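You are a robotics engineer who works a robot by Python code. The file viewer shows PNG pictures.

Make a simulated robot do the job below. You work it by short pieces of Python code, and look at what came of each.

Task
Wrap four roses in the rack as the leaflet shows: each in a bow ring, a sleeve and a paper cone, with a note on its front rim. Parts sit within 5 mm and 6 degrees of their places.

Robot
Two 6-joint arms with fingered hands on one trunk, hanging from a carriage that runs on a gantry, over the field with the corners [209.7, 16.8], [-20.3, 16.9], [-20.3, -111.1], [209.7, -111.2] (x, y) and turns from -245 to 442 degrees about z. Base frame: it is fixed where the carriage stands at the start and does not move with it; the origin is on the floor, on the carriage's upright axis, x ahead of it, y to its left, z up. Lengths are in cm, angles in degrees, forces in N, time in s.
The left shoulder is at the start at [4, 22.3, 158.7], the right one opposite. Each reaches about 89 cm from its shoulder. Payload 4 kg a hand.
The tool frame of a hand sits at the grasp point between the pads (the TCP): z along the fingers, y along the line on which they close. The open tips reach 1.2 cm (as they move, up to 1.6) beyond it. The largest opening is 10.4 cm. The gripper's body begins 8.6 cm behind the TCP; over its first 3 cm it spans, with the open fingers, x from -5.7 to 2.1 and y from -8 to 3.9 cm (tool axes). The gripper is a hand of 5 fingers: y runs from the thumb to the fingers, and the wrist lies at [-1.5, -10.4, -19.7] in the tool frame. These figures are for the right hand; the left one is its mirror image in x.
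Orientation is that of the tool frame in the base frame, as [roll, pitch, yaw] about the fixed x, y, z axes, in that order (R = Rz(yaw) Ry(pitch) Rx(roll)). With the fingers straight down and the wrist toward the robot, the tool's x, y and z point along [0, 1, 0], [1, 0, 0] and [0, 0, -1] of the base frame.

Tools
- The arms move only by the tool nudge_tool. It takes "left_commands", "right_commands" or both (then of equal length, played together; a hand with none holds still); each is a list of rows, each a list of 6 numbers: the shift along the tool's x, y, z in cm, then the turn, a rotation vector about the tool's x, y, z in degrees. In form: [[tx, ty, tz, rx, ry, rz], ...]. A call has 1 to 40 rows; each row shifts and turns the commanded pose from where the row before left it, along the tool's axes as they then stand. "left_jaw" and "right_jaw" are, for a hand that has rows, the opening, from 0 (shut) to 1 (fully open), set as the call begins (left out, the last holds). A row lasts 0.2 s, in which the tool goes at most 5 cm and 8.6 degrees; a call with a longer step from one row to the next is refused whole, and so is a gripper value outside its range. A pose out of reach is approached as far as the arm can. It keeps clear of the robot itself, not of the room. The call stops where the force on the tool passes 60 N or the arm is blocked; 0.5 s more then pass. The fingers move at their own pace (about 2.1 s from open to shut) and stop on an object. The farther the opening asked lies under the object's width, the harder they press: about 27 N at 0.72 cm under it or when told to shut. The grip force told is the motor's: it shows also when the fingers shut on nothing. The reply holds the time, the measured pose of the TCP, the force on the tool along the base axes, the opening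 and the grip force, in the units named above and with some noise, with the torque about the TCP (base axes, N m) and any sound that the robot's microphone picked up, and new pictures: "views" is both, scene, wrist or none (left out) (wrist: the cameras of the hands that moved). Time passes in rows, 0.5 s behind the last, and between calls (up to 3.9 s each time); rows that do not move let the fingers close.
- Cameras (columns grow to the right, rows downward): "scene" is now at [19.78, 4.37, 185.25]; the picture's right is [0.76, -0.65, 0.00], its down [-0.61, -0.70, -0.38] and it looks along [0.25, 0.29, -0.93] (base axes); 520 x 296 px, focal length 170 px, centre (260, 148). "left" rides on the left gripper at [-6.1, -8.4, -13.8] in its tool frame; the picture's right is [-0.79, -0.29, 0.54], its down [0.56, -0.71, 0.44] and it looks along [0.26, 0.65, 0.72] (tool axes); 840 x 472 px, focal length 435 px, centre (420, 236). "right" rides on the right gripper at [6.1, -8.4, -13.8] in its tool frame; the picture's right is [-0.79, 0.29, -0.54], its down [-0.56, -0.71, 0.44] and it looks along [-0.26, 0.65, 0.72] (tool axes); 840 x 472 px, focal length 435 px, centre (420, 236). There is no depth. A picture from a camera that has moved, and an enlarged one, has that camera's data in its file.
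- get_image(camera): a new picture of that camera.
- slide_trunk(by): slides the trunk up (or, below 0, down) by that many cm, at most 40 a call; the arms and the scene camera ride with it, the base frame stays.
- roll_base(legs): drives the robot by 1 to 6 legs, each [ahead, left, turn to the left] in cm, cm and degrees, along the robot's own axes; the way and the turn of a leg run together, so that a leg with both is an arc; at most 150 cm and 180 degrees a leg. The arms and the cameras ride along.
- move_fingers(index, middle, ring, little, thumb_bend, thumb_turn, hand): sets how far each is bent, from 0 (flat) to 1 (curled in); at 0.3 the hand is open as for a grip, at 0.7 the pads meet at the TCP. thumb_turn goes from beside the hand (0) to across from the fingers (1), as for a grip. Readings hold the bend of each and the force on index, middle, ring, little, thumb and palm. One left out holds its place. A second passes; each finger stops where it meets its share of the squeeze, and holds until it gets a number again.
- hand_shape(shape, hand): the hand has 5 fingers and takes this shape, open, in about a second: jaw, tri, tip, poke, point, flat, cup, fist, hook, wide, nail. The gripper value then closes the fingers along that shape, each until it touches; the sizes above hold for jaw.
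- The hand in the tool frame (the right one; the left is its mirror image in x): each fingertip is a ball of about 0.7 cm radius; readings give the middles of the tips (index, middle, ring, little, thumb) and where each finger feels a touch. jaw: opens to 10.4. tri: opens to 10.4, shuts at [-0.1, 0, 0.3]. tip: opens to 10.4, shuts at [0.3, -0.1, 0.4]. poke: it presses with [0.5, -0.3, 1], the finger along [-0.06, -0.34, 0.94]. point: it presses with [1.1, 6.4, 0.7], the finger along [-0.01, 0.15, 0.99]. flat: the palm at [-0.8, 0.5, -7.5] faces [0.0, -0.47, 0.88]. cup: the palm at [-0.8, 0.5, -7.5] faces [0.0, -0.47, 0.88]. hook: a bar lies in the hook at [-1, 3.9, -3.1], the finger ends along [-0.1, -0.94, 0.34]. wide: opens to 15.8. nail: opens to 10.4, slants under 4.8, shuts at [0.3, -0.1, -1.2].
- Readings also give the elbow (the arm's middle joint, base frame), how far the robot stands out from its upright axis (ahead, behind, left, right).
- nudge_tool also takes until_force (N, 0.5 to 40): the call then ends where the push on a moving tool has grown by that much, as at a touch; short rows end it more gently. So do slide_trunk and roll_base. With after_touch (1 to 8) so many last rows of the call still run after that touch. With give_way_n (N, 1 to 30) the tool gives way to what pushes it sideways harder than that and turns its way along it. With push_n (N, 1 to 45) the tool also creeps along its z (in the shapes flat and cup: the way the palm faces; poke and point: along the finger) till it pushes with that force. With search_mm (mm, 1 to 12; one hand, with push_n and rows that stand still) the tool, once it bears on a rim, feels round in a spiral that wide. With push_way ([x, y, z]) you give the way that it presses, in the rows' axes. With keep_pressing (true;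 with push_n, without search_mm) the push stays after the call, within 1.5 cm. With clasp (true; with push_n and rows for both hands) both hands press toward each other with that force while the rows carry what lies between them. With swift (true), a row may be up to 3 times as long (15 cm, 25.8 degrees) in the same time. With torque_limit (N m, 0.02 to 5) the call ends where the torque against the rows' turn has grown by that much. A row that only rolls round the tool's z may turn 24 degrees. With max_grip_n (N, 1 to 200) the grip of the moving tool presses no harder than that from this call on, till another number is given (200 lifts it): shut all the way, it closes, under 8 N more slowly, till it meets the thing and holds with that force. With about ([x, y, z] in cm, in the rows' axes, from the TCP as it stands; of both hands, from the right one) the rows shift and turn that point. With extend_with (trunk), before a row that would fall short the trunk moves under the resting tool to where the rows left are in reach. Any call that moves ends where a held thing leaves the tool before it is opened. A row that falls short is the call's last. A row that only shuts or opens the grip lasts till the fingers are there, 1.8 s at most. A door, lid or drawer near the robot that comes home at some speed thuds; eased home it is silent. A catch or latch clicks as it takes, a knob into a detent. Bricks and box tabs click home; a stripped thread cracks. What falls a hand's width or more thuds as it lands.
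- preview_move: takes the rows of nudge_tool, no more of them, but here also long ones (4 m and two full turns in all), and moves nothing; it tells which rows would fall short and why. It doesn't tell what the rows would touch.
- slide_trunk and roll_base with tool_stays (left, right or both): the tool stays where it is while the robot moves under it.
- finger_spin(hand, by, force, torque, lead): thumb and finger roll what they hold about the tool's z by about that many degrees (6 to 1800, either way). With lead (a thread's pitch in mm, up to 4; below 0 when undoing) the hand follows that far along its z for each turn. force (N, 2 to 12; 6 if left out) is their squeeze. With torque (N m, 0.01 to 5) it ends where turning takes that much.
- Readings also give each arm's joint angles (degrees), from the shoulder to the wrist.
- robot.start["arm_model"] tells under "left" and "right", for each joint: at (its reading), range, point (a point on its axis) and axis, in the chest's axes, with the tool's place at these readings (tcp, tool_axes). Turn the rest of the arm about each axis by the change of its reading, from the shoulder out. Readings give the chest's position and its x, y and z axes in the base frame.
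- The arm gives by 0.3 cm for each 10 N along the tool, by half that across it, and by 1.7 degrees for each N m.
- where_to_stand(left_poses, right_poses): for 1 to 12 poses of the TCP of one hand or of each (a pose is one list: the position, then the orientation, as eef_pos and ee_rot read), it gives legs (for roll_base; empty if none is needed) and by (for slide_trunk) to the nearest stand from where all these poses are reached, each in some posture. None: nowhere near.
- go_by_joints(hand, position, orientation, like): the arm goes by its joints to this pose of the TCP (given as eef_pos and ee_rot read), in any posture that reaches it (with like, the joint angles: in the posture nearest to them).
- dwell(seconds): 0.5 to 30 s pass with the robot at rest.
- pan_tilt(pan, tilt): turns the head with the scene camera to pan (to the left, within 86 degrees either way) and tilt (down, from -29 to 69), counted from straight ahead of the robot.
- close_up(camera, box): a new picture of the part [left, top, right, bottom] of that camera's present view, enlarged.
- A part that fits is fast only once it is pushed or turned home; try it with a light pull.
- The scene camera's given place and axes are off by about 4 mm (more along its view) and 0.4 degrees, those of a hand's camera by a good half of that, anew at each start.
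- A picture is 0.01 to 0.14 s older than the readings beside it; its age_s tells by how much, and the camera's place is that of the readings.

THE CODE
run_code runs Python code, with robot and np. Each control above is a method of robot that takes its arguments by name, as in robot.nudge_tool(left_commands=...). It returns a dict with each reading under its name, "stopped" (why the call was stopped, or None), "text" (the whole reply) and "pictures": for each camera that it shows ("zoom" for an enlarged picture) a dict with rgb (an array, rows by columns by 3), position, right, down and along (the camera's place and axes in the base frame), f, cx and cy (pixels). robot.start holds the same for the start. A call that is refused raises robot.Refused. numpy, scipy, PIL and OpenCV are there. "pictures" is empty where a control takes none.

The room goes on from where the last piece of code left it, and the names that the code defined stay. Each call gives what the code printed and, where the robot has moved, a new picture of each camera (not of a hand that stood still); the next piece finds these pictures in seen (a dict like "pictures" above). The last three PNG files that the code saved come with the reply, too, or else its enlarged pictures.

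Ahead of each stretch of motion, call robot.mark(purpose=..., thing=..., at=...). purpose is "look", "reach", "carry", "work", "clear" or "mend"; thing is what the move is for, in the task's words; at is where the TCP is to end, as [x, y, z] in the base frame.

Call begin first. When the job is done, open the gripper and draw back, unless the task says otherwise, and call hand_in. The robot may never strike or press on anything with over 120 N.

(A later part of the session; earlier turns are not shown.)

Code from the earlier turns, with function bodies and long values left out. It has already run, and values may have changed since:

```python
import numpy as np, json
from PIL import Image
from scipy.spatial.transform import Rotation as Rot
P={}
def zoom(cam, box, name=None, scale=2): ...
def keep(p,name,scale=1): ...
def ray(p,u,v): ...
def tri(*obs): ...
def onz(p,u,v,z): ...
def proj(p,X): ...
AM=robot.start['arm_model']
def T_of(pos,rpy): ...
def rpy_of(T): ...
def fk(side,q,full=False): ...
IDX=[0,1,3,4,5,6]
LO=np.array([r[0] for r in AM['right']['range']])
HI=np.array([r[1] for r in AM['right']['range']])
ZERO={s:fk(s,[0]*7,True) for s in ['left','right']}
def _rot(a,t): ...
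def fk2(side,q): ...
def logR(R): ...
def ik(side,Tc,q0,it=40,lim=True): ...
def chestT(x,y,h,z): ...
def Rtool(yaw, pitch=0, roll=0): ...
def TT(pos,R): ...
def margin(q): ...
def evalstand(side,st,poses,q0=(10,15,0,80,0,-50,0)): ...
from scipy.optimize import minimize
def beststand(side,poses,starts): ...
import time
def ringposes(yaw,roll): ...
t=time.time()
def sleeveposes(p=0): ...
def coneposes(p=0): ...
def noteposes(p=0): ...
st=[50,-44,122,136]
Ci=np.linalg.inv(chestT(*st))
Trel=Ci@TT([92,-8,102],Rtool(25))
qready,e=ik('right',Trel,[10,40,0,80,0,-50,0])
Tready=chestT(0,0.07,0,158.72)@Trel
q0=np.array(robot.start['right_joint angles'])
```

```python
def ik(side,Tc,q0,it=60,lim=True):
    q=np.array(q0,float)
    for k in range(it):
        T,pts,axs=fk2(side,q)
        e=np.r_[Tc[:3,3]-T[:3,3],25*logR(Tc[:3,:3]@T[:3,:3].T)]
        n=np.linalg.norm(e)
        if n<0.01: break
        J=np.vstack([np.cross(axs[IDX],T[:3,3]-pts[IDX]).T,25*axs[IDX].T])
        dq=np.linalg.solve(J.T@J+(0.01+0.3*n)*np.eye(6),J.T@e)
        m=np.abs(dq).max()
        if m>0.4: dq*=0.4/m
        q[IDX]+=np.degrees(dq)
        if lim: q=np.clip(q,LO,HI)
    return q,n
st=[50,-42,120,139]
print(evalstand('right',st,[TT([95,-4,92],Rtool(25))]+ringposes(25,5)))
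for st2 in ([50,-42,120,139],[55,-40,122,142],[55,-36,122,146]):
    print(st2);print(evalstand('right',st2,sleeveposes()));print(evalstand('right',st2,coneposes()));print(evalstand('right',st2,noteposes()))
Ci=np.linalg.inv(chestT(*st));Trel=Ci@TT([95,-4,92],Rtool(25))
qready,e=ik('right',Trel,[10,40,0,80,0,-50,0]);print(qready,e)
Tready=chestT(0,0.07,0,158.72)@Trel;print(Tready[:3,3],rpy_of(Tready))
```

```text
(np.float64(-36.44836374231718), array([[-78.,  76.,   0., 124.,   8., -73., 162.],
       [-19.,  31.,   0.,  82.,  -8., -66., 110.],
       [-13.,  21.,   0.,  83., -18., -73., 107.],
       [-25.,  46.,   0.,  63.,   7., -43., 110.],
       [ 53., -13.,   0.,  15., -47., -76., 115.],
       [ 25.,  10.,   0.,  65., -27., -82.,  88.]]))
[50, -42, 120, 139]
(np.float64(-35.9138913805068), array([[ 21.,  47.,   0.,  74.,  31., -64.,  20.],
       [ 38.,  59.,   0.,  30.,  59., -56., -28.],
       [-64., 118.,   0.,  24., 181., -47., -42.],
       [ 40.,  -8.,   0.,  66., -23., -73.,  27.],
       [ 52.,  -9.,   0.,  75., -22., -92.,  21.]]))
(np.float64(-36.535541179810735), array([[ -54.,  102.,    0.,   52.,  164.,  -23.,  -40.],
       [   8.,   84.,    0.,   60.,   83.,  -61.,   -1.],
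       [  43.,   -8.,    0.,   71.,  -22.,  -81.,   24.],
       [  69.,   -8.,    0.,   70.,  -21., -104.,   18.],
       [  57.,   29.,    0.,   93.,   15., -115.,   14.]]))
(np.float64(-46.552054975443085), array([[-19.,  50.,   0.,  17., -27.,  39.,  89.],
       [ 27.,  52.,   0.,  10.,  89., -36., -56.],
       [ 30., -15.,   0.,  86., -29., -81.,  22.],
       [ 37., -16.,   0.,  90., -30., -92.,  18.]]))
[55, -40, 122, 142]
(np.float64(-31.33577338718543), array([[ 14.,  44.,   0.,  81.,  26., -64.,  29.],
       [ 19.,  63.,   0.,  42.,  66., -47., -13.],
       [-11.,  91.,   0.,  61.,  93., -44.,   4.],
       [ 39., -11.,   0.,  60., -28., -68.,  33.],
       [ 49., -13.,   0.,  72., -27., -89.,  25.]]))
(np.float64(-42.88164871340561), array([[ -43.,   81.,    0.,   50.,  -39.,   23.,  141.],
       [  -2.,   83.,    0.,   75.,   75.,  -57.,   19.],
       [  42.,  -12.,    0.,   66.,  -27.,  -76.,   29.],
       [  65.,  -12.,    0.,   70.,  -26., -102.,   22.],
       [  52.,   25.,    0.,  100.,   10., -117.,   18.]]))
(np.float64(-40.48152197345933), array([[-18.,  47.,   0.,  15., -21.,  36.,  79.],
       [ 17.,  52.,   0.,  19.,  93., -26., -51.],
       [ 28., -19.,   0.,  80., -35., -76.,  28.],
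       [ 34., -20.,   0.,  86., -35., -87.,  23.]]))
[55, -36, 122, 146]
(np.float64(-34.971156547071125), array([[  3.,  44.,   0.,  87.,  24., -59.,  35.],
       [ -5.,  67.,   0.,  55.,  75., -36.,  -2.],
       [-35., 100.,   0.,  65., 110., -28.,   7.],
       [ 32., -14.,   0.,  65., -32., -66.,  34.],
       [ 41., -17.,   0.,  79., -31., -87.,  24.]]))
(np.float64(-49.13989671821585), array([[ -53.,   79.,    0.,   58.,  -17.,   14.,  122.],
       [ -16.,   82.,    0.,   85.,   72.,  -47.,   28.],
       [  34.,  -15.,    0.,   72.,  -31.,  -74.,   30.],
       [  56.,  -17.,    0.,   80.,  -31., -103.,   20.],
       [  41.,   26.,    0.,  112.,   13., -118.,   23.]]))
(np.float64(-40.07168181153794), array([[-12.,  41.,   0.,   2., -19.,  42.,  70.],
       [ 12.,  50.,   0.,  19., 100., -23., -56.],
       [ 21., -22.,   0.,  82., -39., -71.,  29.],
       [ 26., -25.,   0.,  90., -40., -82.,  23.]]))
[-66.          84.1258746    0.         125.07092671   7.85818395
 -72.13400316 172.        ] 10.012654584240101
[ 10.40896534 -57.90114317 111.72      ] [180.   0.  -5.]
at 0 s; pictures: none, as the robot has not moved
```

```python
def brot(a,t):
    K=np.array([[0,-a[2],a[1]],[a[2],0,-a[0]],[-a[1],a[0],0]])
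    return np.eye(3)+np.sin(t)[:,None,None]*K+(1-np.cos(t))[:,None,None]*(K@K)
def bfk(side,Q):
    T0,p0,a0=ZERO[side];N=len(Q);R=np.tile(np.eye(3),(N,1,1));t=np.zeros((N,3));pts=np.zeros((N,7,3));axs=np.zeros((N,7,3))
    for i in range(7):
        pts[:,i]=R@p0[i]+t;axs[:,i]=R@a0[i]
        if i==2: continue
        Ri=brot(a0[i]/np.linalg.norm(a0[i]),np.radians(Q[:,i]));t=t+np.einsum('nij,nj->ni',R,p0[i]-Ri@p0[i]);R=R@Ri
    return R@T0[:3,:3],R@T0[:3,3]+t,pts,axs
def bik(side,Rt,pt,q0,it=30):
    Q=np.tile(np.array(q0,float),(len(pt),1)) if np.ndim(q0)==1 else q0.copy()
    for k in range(it):
        R,p,pts,axs=bfk(side,Q)
        e=np.c_[pt-p,25*Rot.from_matrix(Rt@R.transpose(0,2,1)).as_rotvec()];n=np.linalg.norm(e,axis=1)
        Jt=np.concatenate([np.cross(axs[:,IDX],p[:,None]-pts[:,IDX]),25*axs[:,IDX]],2)
        dq=np.linalg.solve(Jt@Jt.transpose(0,2,1)+(0.01+0.3*n)[:,None,None]*np.eye(6),(Jt@e[:,:,None]))[:,:,0]
        dq*=np.minimum(1,0.35/(np.abs(dq).max(1)+1e-9))[:,None]
        Q[:,IDX]+=np.degrees(dq);Q=np.clip(Q,LO-8,HI+8)
    return Q,n
def bmargin(Q,n):
    m=np.minimum((Q-LO)[:,IDX].min(1),(HI-Q)[:,IDX].min(1))
    m=np.minimum.reduce([m,Q[:,3]-25,-Q[:,5]-15,85-Q[:,1]])
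    return np.where(n<0.1,m,-30)
def gridstand(side,poses,G):
    Rc=Rot.from_euler('z',G[:,2:3],degrees=True).as_matrix();pc=G[:,[0,1,3]]
    M=np.full(len(G),99.);alive=np.arange(len(G))
    for T in poses:
        Rt=Rc[alive].transpose(0,2,1)@T[:3,:3];pt=np.einsum('nji,nj->ni',Rc[alive],T[:3,3]-pc[alive])
        Q,n=bik(side,Rt,pt,[20,20,0,70,0,-65,30],22);M[alive]=np.minimum(M[alive],bmargin(Q,n));alive=alive[M[alive]>-3]
        if len(alive)==0: break
    return M
G=np.array([[x,y,h,z] for x in range(30,76,5) for y in range(-50,-9,5) for h in range(80,131,10) for z in range(130,163,6)],float)
t=time.time();MS={}
for n,ps in [('ring',ringposes(25,5)),('sleeve',sleeveposes()),('cone',coneposes()),('note',noteposes())]:
    MS[n]=gridstand('right',ps,G);o=np.argsort(-MS[n])[:5];print(n,[(G[i].tolist(),round(MS[n][i])) for i in o])
B=np.minimum.reduce([MS[n].reshape(-1,6).max(1) for n in ['ring','sleeve','cone']]);o=np.argsort(-B)[:8]
print([(G[i*6,:3].tolist(),round(B[i]),[G[i*6+MS[n].reshape(-1,6)[i].argmax(),3] for n in MS]) for i in o]);print(time.time()-t)
```

```text
ring [([40.0, -45.0, 120.0, 130.0], 18), ([50.0, -40.0, 130.0, 142.0], 17), ([45.0, -50.0, 130.0, 130.0], 16), ([35.0, -45.0, 120.0, 130.0], 15), ([40.0, -40.0, 120.0, 136.0], 15)]
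sleeve [([60.0, -45.0, 120.0, 130.0], 10), ([55.0, -40.0, 120.0, 136.0], 7), ([60.0, -45.0, 120.0, 136.0], 5), ([60.0, -40.0, 120.0, 148.0], 3), ([55.0, -40.0, 110.0, 130.0], -1)]
cone [([50.0, -45.0, 110.0, 136.0], 7), ([45.0, -40.0, 110.0, 142.0], 4), ([50.0, -45.0, 110.0, 130.0], 3), ([50.0, -40.0, 110.0, 142.0], 2), ([50.0, -40.0, 110.0, 148.0], 2)]
note [([65.0, -10.0, 90.0, 148.0], -3), ([75.0, -30.0, 120.0, 142.0], -3), ([75.0, -15.0, 90.0, 160.0], -3), ([50.0, -15.0, 90.0, 136.0], -3), ([75.0, -10.0, 100.0, 136.0], -3)]
[([75.0, -25.0, 90.0], -4, [np.float64(142.0), np.float64(148.0), np.float64(136.0), np.float64(130.0)]), ([70.0, -25.0, 80.0], -5, [np.float64(142.0), np.float64(154.0), np.float64(130.0), np.float64(130.0)]), ([50.0, -35.0, 100.0], -6, [np.float64(154.0), np.float64(136.0), np.float64(154.0), np.float64(142.0)]), ([50.0, -20.0, 110.0], -6, [np.float64(154.0), np.float64(148.0), np.float64(160.0), np.float64(130.0)]), ([45.0, -40.0, 100.0], -6, [np.float64(130.0), np.float64(148.0), np.float64(136.0), np.float64(130.0)]), ([45.0, -45.0, 130.0], -6, [np.float64(136.0), np.float64(154.0), np.float64(130.0), np.float64(130.0)]), ([70.0, -20.0, 80.0], -7, [np.float64(142.0), np.float64(154.0), np.float64(136.0), np.float64(130.0)]), ([75.0, -30.0, 90.0], -7, [np.float64(136.0), np.float64(136.0), np.float64(130.0), np.float64(130.0)])]
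8.317429304122925
at 0 s; pictures: none, as the robot has not moved
```

```python
st=[40,-42,120,134]
Ci=np.linalg.inv(chestT(*st));Trel=Ci@TT([88,2,90],Rtool(25,0,5))
qready,e=ik('right',Trel,[0,40,0,80,0,-60,100]);print(qready,e)
Tready=chestT(0,0.07,0,158.72)@Trel;print(Tready[:3,3],rpy_of(Tready))
q0=np.array(robot.start['right_joint angles'])
for s in np.linspace(0,1,6):
    T,pts,_=fk2('right',q0+(qready-q0)*s);print(np.round(T[:3,3]+[0,0,158.72]),np.round(pts[5]+[0,0,158.72]))
if e<0.05 and margin(qready)>10:
    robot.mark(purpose='reach',thing='bow ring',at=Tready[:3,3].tolist())
    r=robot.go_by_joints(hand='right',position=Tready[:3,3].tolist(),orientation=rpy_of(Tready).tolist(),like=qready.tolist())
    print(r['text'])
```

```text
[-52.64127324  56.57741177   0.         118.93939098   8.92499578
 -81.16974162 136.76098131] 11.872665933146836
[ 14.10511777 -63.49921938 114.72      ] [180.  -5.  -5.]
[61. -5. 98.] [ 50.  -7. 118.]
[ 60. -24.  96.] [ 41. -22. 109.]
[ 50. -31.  98.] [ 31. -36. 107.]
[ 35. -35.  97.] [ 23. -46. 112.]
[ 22. -44.  99.] [ 19. -49. 121.]
[ 18. -55. 109.] [ 17. -45. 129.]
at 0 s; pictures: none, as the robot has not moved
```

```python
G=np.array([[x,y,h,z] for x in range(15,81,5) for y in range(-50,-9,5) for h in range(60,131,10) for z in range(130,163,6)],float)
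def ringset(yaw,roll,pairs):
    ps=[]
    for x,h in pairs:
        hx,hy=36.8+8.8*h,26+1.07*h
        ps+=[TT([x,11.5,78.5],Rtool(yaw,0,roll)),TT([x,7,92],Rtool(yaw,0,roll)),TT([hx,hy,91],Rtool(yaw+7,0,roll)),TT([hx,hy,96],Rtool(yaw+7,0,roll))]
    return ps
t=time.time()
for yaw,roll in [(25,5),(160,-25)]:
  for pairs in [[(88,0),(105,3)],[(88,0)]]:
    M=gridstand('right',ringset(yaw,roll,pairs),G);o=np.argsort(-M)[:6];print(yaw,pairs,[(G[i].astype(int).tolist(),round(M[i])) for i in o])
print(time.time()-t)
```

```text
25 [(88, 0), (105, 3)] [([55, -25, 130, 154], 0), ([45, -30, 110, 148], -3), ([30, -30, 90, 148], -3), ([55, -15, 120, 142], -3), ([30, -45, 90, 136], -3), ([50, -40, 90, 148], -3)]
25 [(88, 0)] [([30, -40, 110, 142], 13), ([25, -45, 100, 130], 10), ([35, -40, 110, 142], 10), ([20, -30, 100, 142], 9), ([40, -35, 120, 148], 9), ([40, -30, 120, 154], 9)]
160 [(88, 0), (105, 3)] [([50, -40, 100, 136], -3), ([65, -25, 60, 142], -3), ([65, -30, 60, 130], -3), ([65, -10, 110, 148], -3), ([50, -15, 100, 154], -3), ([75, -30, 80, 130], -3)]
160 [(88, 0)] [([40, -50, 100, 130], 12), ([40, -45, 100, 136], 10), ([40, -40, 100, 142], 8), ([35, -35, 100, 142], 6), ([30, -40, 90, 130], 6), ([45, -45, 100, 136], 5)]
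13.898965120315552
at 0 s; pictures: none, as the robot has not moved
```

```python
st=[30,-40,110,142]
print(evalstand('right',st,ringset(25,5,[(88,0),(79.5,1)])))
Ci=np.linalg.inv(chestT(*st));Trel=Ci@TT([86,3,90],Rtool(25,0,5))
qready,e=ik('right',Trel,[-20,40,0,80,0,-60,100]);print(qready,e,margin(qready))
Tready=chestT(0,0.07,0,158.72)@Trel;print(Tready[:3,3],rpy_of(Tready))
q0=np.array(robot.start['right_joint angles'])
for s in np.linspace(0,1,6):
    T,pts,_=fk2('right',q0+(qready-q0)*s);print(np.round(T[:3,3]+[0,0,158.72]),np.round(pts[5]+[0,0,158.72]))
if e<0.05 and margin(qready)>10:
    robot.mark(purpose='reach',thing='bow ring',at=Tready[:3,3].tolist())
    r=robot.go_by_joints(hand='right',position=Tready[:3,3].tolist(),orientation=rpy_of(Tready).tolist(),like=qready.tolist())
    print(r['text'])
```

```text
(np.float64(13.552716443748992), array([[ -4.,  37.,   0.,  47.,  -0., -37.,  92.],
       [-52.,  72.,   0.,  92.,  15., -47., 132.],
       [ 29.,  -8.,   0.,  53., -44., -76.,  92.],
       [ 29.,  -9.,   0.,  62., -44., -83.,  86.],
       [ -8.,  31.,   0.,  62.,  -8., -49.,  98.],
       [-39.,  58.,   0., 102.,   9., -66., 119.],
       [ 26.,   1.,   0.,  60., -36., -75.,  86.],
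       [ 26.,   1.,   0.,  69., -35., -83.,  80.]]))
[-55.00496619  67.34546534   0.          95.60506975   7.59758306
 -49.36590325 135.10166644] 7.64485532066668e-05 10.995033811873206
[ 21.25365467 -67.25965293 106.72      ] [180.  -5.   5.]
[61. -5. 98.] [ 50.  -7. 118.]
[ 55. -29.  91.] [ 39. -24. 106.]
[ 45. -43.  92.] [ 27. -42. 104.]
[ 32. -51.  94.] [ 18. -55. 111.]
[ 22. -60.  99.] [ 16. -60. 120.]
[ 21. -67. 107.] [ 17. -57. 126.]
clock: 6.0
left_eef_pos: [47.54, 35.92, 117.85]
left_ee_rot: [179.9, -0.1, 90.0]
left_ft_force: [-0.1, -0.4, 0.5]
left_ft_torque: [-0.01, -0.02, -0.03]
left_width: 10.36
left_grip_force: 0.0
left_shape: jaw
left_bend: [0.3, 0.3, 0.3, 0.3, 0.3, 0.98]
left_finger forces: [0.0, 0.0, 0.0, 0.0, 0.0, 0.1]
left_fingertips: [[-1.07, 5.86, 0.3], [0.99, 5.89, 0.38], [3.06, 5.95, 0.01], [5.46, 5.42, -1.85], [0.03, -5.95, 0.17]]
left_joint angles: [0.3, 22.0, 0.0, 115.7, 18.0, -77.6, 9.6]
left_elbow: [7.26, 35.07, 126.89]
right_eef_pos: [21.27, -67.27, 106.8]
right_ee_rot: [-180.0, -5.0, 5.2]
right_ft_force: [1.0, 0.5, -0.3]
right_ft_torque: [0.02, 0.01, 0.0]
right_width: 10.4
right_grip_force: 0.0
right_shape: jaw
right_bend: [0.3, 0.3, 0.3, 0.3, 0.3, 0.98]
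right_finger forces: [0.1, 0.0, 0.0, 0.0, 0.0, 0.0]
right_fingertips: [[1.09, 5.78, 0.31], [-1.02, 5.89, 0.43], [-3.08, 5.96, -0.01], [-5.56, 5.52, -1.75], [0.02, -5.9, 0.21]]
right_joint angles: [-55.1, 67.3, 0.0, 95.7, 7.4, -49.3, 135.0]
right_elbow: [-5.13, -54.03, 148.77]
trunk travel left (down, up): [-76.0, 4.0]
robot x, y, heading: [0.41, 0.27, -0.2]
stands out: [55.2, 12.8, 42.1, 75.0]
chest position: [-0.0, 0.06, 158.73]
chest axes: [[1.0, 0.0, 0.0], [0.0, 1.0, -0.0001], [0.0, 0.0001, 1.0]]
head pan, tilt: [49.2, 67.7]
at 6 s; pictures: scene, right
```

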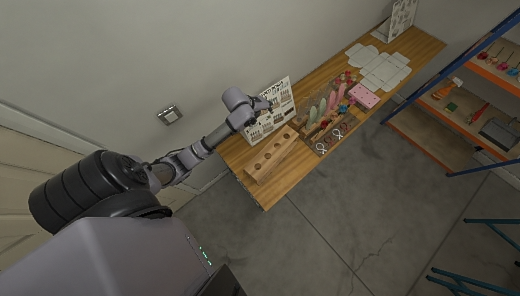

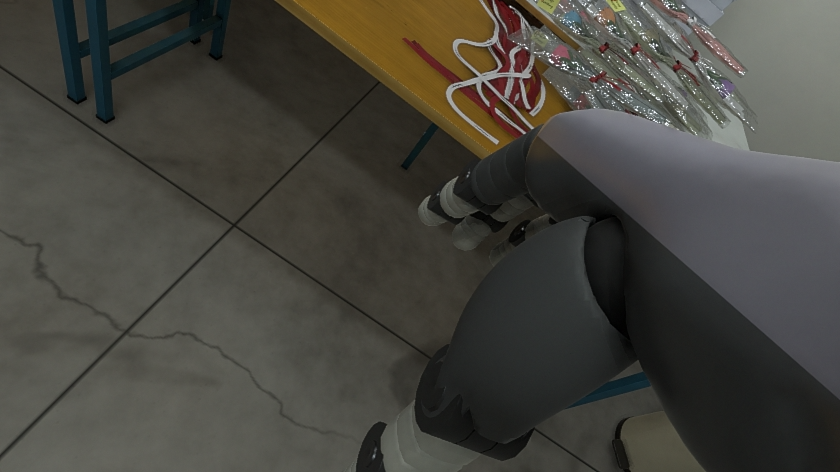

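```python
S=r
def upd(r):
    global S; S=r; return r
def chest(r=None):
    r=r or S;T=np.eye(4);T[:3,:3]=np.array(r['chest axes']).T;T[:3,3]=r['chest position'];return T
def heading(r=None):
    C=chest(r);return np.degrees(np.arctan2(C[1,0],C[0,0]))
def brief(r,side='right'):
    print('t',r['clock'],'stop',r['stopped'],'pos',r[side+'_eef_pos'],'rot',r[side+'_ee_rot'],'F',r[side+'_ft_force'],'w',r[side+'_width'],'g',r[side+'_grip_force'],'ff',r[side+'_finger forces'],'chest',r['chest position'],round(heading(r),2))
robot.mark(purpose='reach',thing='bow ring',at=[86,3,106.7])
r=upd(robot.roll_base(legs=[[12,-28,50]]));brief(r);print(r['robot x, y, heading'],r['chest axes'])
P['s1']=r['pictures']['scene']
```

```text
t 8.8 stop None pos [87.13, -46.62, 106.74] rot [180.0, -4.9, 55.2] F [0.2, -0.5, 0.8] w 10.4 g 0.0 ff [0.1, 0.0, 0.0, 0.0, 0.1, 0.1] chest [21.98, -19.36, 158.69] 49.9
[21.88, -19.01, 50.1] [[0.6441, 0.7649, 0.0], [-0.7649, 0.6441, 0.0], [0.0, 0.0, 1.0]]
at 9 s; pictures: scene, right, left
```

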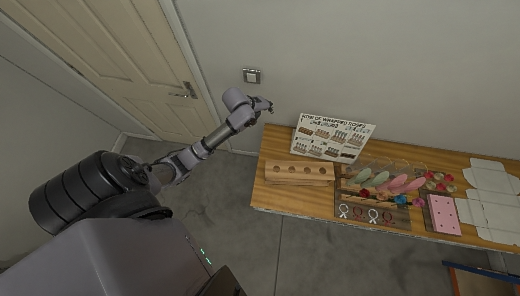

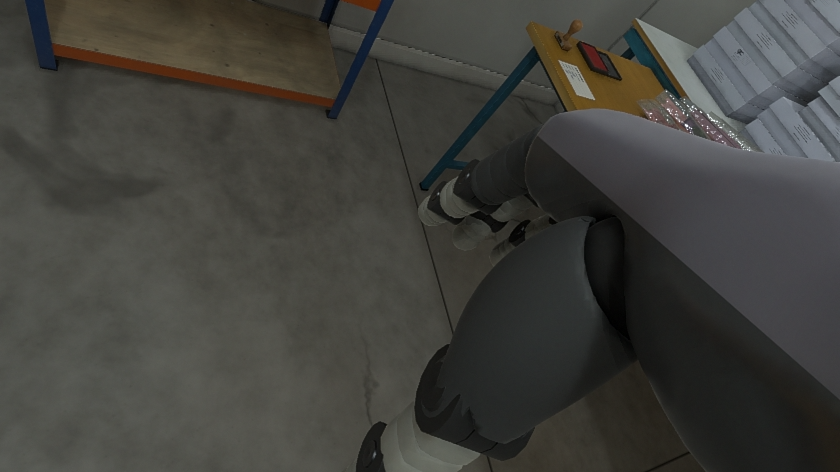

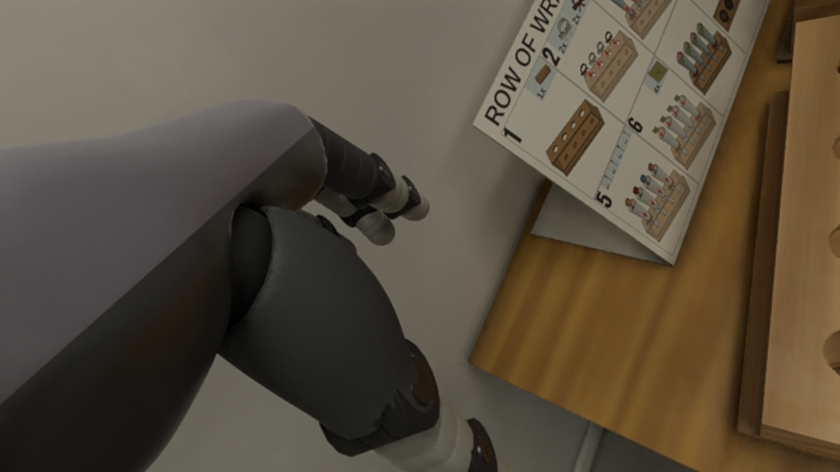

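```python
def rotsave(p,name,ang):
    Image.fromarray(p['rgb']).rotate(ang,expand=True,resample=Image.BICUBIC).save(name)
p=zoom('left',[530,0,690,110],None,1);rotsave(p,'a.png',-55)
p=zoom('left',[650,10,770,100],None,1);rotsave(p,'b.png',-60)
p=zoom('scene',[288,110,378,168],'s1a',2)
```

```text
at 9 s; pictures: a.png, b.png, s1a.png
```

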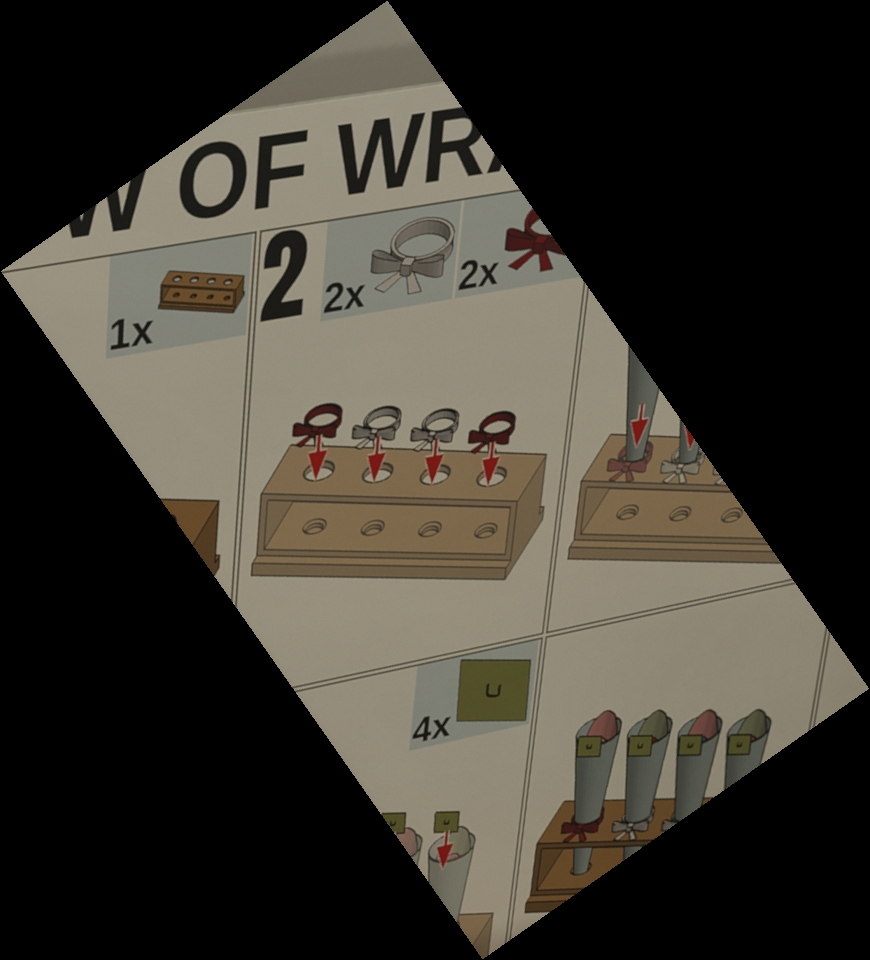

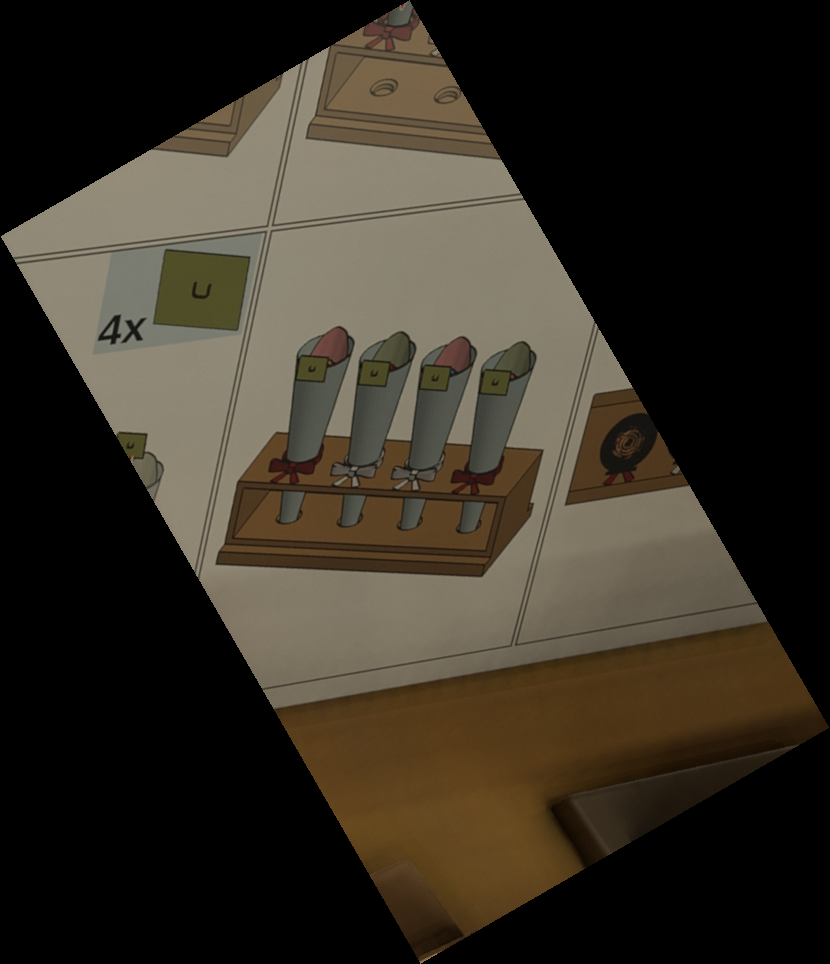

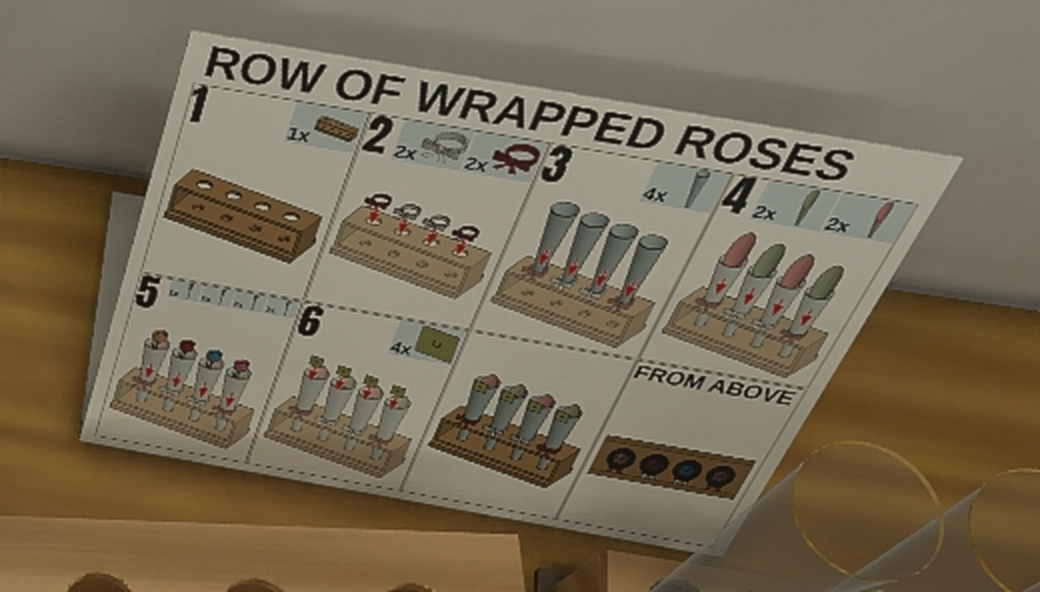

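```python
p=zoom('left',[590,140,710,250],None,1);rotsave(p,'a.png',-60)
p=zoom('left',[620,55,740,170],None,1);rotsave(p,'b.png',-60)
p=zoom('scene',[332,150,442,235],'s1b',2)
```

```text
at 9 s; pictures: a.png, b.png, s1b.png
```

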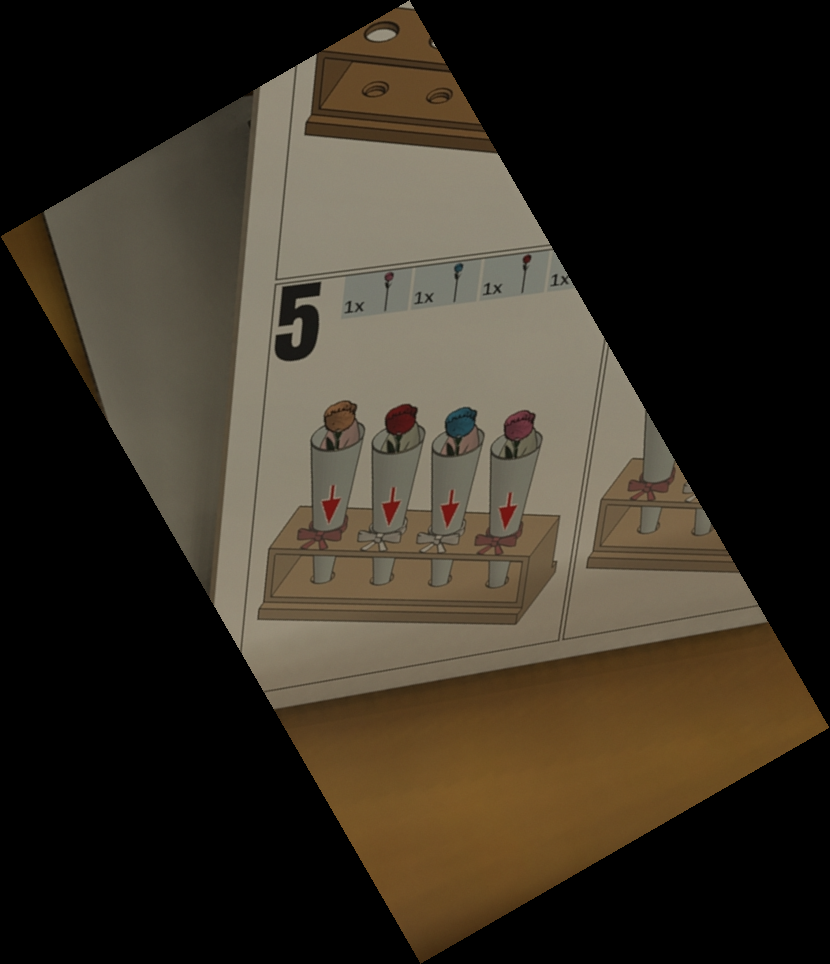

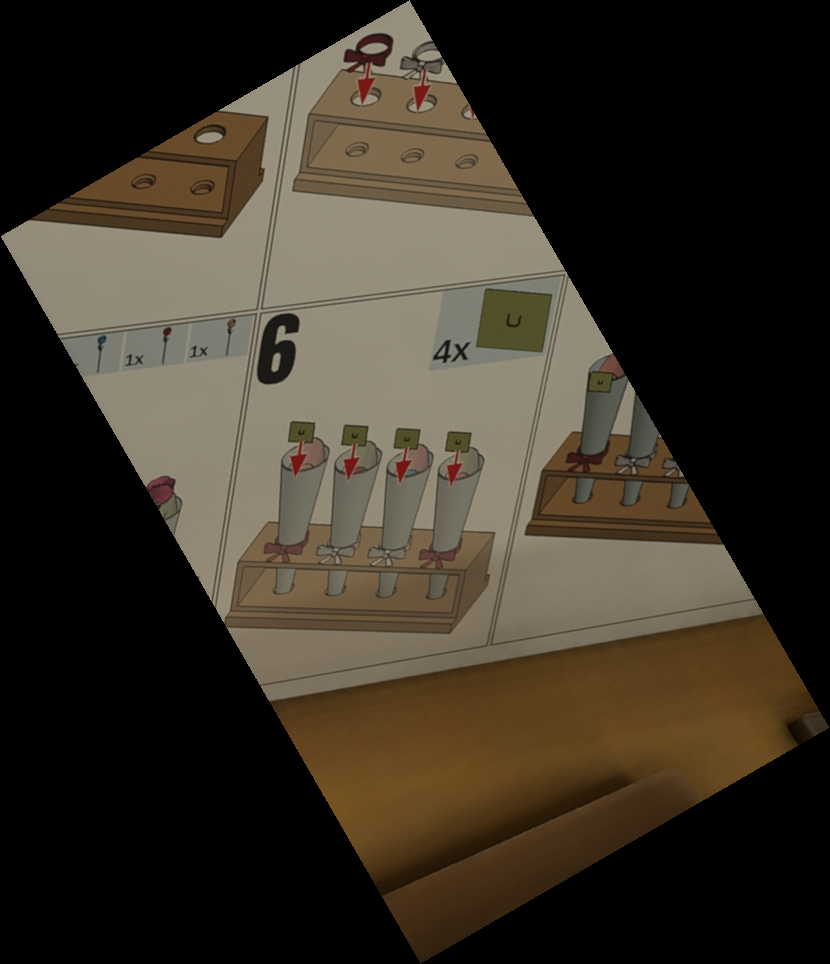

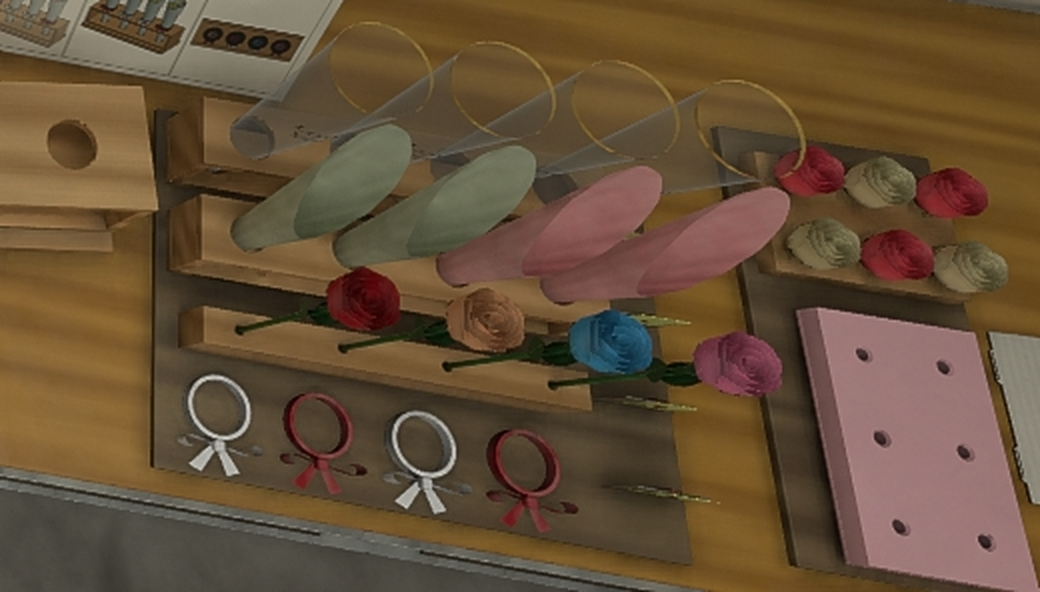

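```python
zoom('scene',[258,150,344,199],'s1c',2)
zoom('scene',[330,186,416,235],'s1d',2)
zoom('scene',[345,150,431,199],'s1e',2)
P['l1']=S['pictures']['left']
```

```text
Traceback (most recent call last):
  File "code18", line 5, in <module>
    P['l1']=S['pictures']['left']
            ~~~~~~~~~~~~~^^^^^^^^
KeyError: 'left'
at 9 s; pictures: s1c.png, s1d.png, s1e.png
```

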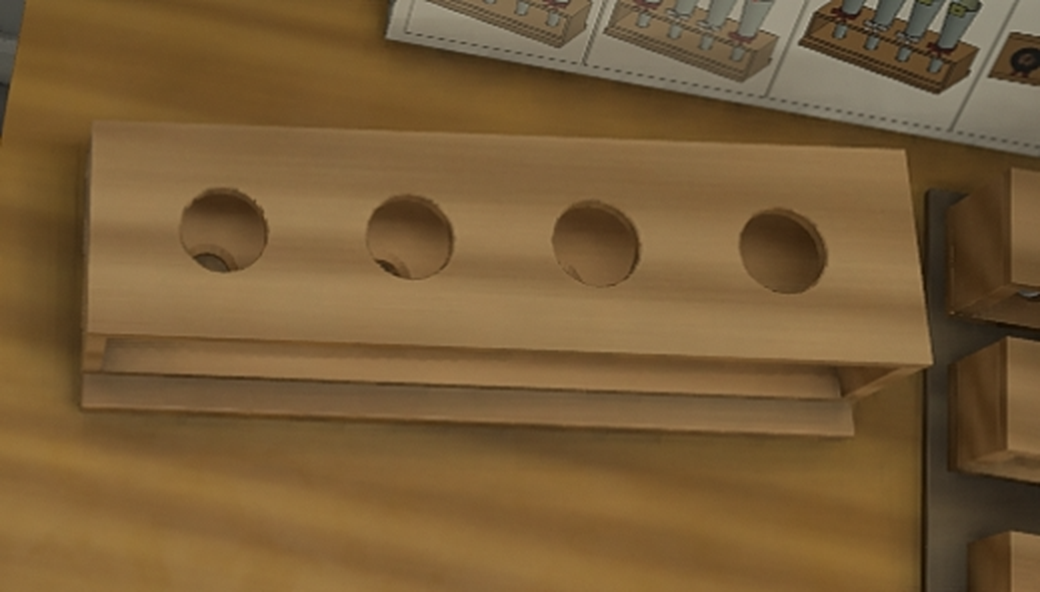

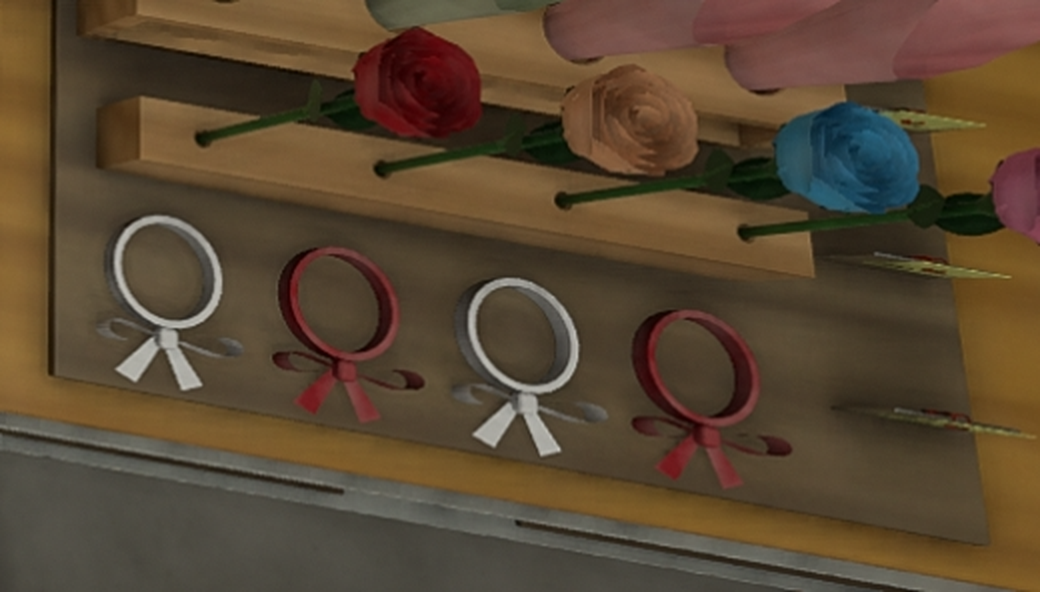

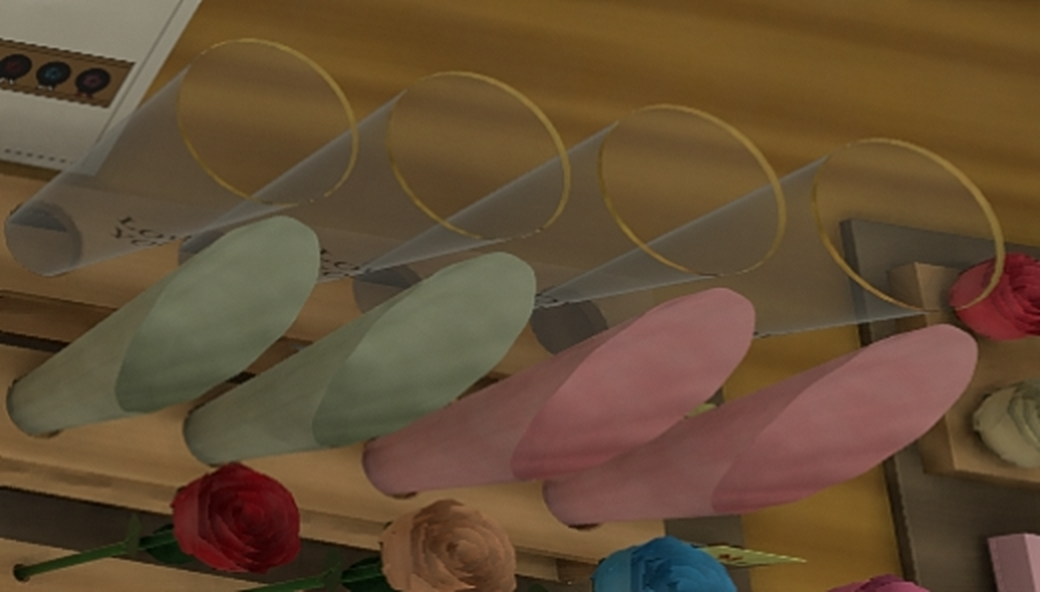

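```python
def leg_to(x,y,h):
    C=chest();h0=heading();d=C[:2,:2].T@(np.array([x,y])-C[:2,3]);th=np.radians(h-h0)
    if abs(th)>1e-4:
        V=np.array([[np.sin(th),-(1-np.cos(th))],[1-np.cos(th),np.sin(th)]])/th;d=np.linalg.solve(V,d)
    return [round(float(d[0]),2),round(float(d[1]),2),round(float(h-h0),2)]
def drive(x,y,h,**k):
    return upd(robot.roll_base(legs=[leg_to(x,y,h)],**k))
print(leg_to(30,-40,110))
r=drive(30,-40,110);brief(r)
r=upd(robot.pan_tilt(pan=-48,tilt=52));print(r['head pan, tilt'],r['pictures']['scene']['position'])
P['s2']=r['pictures']['scene']
```

```text
[-19.82, -12.04, 60.1]
t 11.9 stop None pos [85.91, 2.84, 106.79] rot [-179.9, -4.8, 115.3] F [-1.1, 0.2, -0.4] w 10.4 g 0.1 ff [0.0, 0.1, 0.0, 0.0, 0.1, 0.0] chest [29.92, -40.0, 158.87] 110.03
[-48.1, 52.0] [ 28.07 -18.32 187.1 ]
at 14 s; pictures: scene, right, left
```

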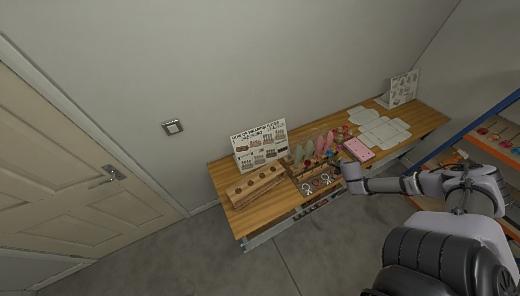

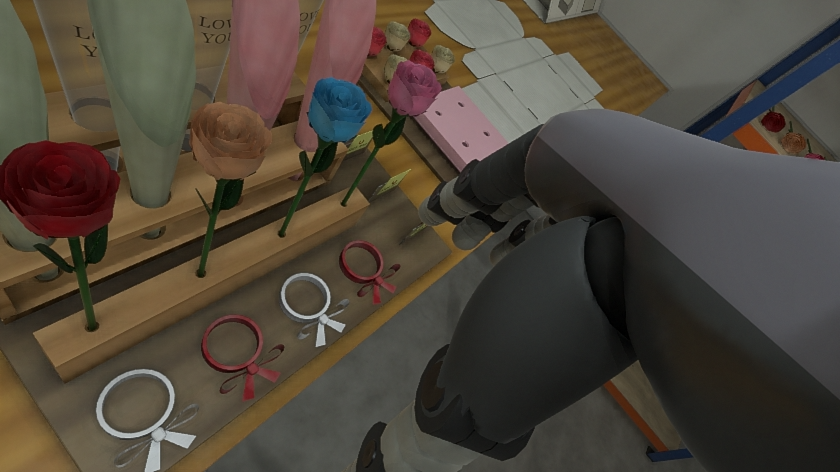

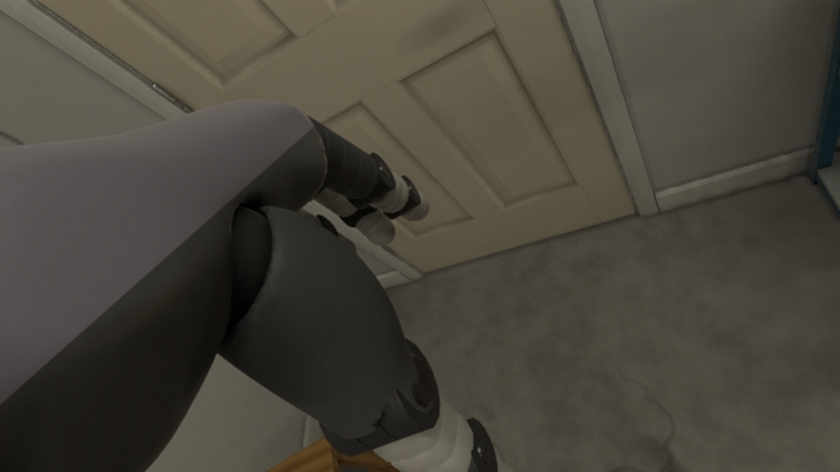

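```python
P['r2']=seen['right'];P['l2']=seen['left']
for z in (0,50,77): print(onz('l2',325,442,z),onz('l2',395,468,z),onz('l2',275,468,z))
print(S['left_eef_pos'],S['left_elbow'])
zoom('right',[60,290,380,470],'r2a',1)
zoom('right',[250,200,470,350],'r2b',1)
zoom('right',[0,60,460,330],'r2c',1)
```

```text
[-139.39    5.55    0.  ] [-106.64   -4.08    0.  ] [-164.86   -2.33    0.  ]
[-90.85  -1.57  50.  ] [-70.53  -7.54  50.  ] [-106.66   -6.46   50.  ]
[-64.64  -5.41  77.  ] [-51.03  -9.41  77.  ] [-75.23  -8.69  77.  ]
[-20.05, -7.55, 117.87] [-5.46, -45.13, 127.09]
at 14 s; pictures: r2a.png, r2b.png, r2c.png
```

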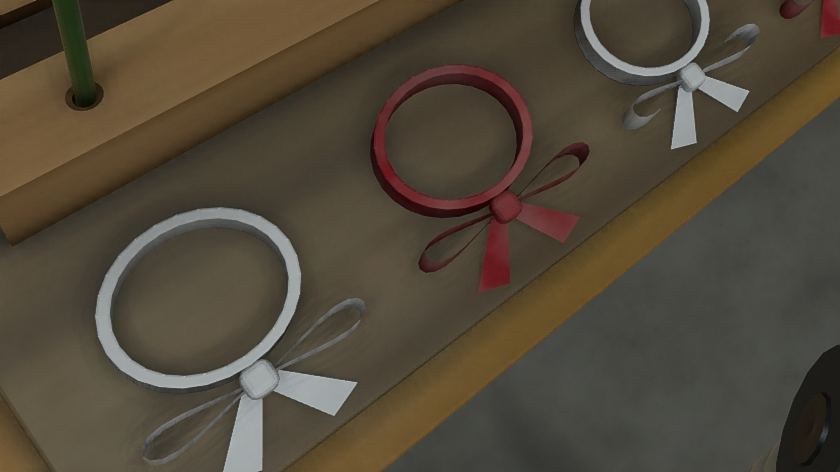

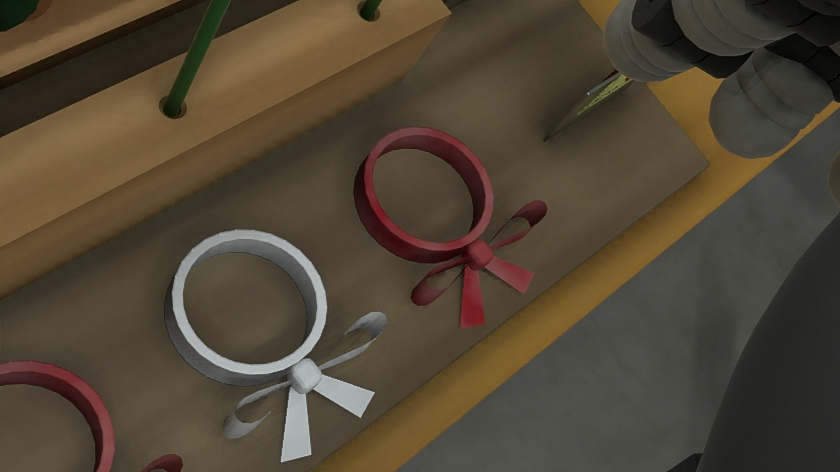

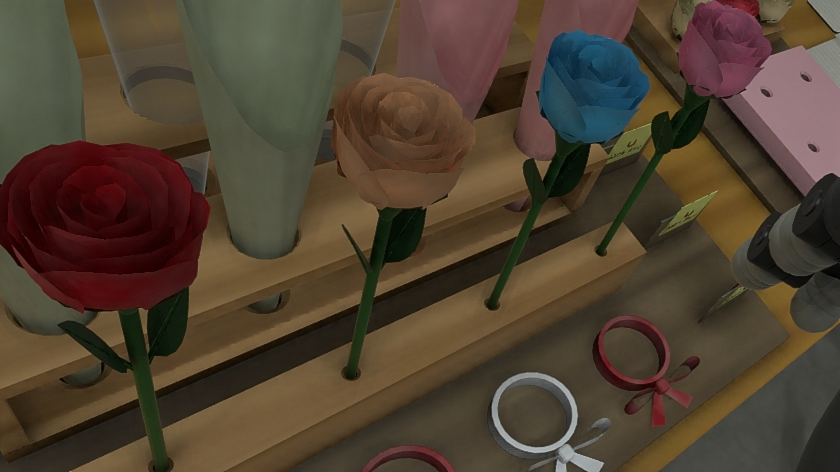

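```python
zoom('scene',[222,158,308,212],'s2a',2)
zoom('scene',[285,150,385,206],'s2b',2)
robot.mark(purpose='reach',thing='bow ring',at=[86,3,90])
r=upd(robot.slide_trunk(by=-16.8));brief(r)
r=upd(robot.hand_shape(shape='tri',hand='right'));print(r['text'])
```

```text
t 16.7 stop None pos [85.87, 2.95, 90.11] rot [-179.9, -4.8, 115.3] F [0.2, -1.2, 0.3] w 10.4 g 0.1 ff [0.1, 0.0, 0.1, 0.1, 0.0, 0.0] chest [29.96, -39.95, 141.94] 110.05
clock: 17.6
left_eef_pos: [-19.96, -7.66, 101.1]
left_ee_rot: [-179.9, -0.1, -159.8]
left_ft_force: [-0.1, -0.4, -0.9]
left_ft_torque: [0.0, -0.03, 0.0]
left_width: 10.37
left_grip_force: 0.1
left_shape: jaw
left_bend: [0.3, 0.3, 0.3, 0.3, 0.3, 0.98]
left_finger forces: [0.0, 0.1, 0.0, 0.0, 0.1, 0.0]
left_fingertips: [[-1.07, 5.86, 0.3], [0.99, 5.89, 0.38], [3.06, 5.95, 0.01], [5.46, 5.42, -1.85], [0.03, -5.95, 0.17]]
left_joint angles: [0.3, 22.1, 0.0, 115.8, 18.0, -77.6, 9.6]
left_elbow: [-5.88, -45.4, 110.16]
right_eef_pos: [85.89, 2.97, 90.11]
right_ee_rot: [-179.9, -4.8, 115.3]
right_ft_force: [1.0, 0.9, 0.1]
right_ft_torque: [0.03, 0.01, 0.02]
right_width: 10.41
right_grip_force: 0.1
right_shape: tri
right_bend: [0.3, 0.3, 0.92, 0.92, 0.3, 0.98]
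right_finger forces: [0.0, 0.1, 0.0, 0.0, 0.0, 0.1]
right_fingertips: [[1.09, 5.78, 0.31], [-1.02, 5.89, 0.43], [-2.6, -0.69, -5.01], [-4.25, -1.01, -5.63], [0.02, -5.9, 0.21]]
right_joint angles: [-55.2, 67.4, 0.0, 95.7, 7.5, -49.2, 135.1]
right_elbow: [82.38, -26.31, 131.7]
trunk travel left (down, up): [-59.3, 20.7]
robot x, y, heading: [29.84, -40.14, 110.2]
stands out: [55.2, 12.7, 42.1, 75.0]
chest position: [29.96, -39.94, 141.93]
chest axes: [[-0.3429, 0.9394, 0.0], [-0.9394, -0.3429, 0.0], [0.0, 0.0, 1.0]]
head pan, tilt: [-48.1, 52.0]
at 18 s; pictures: scene, right, left, s2a.png, s2b.png
```

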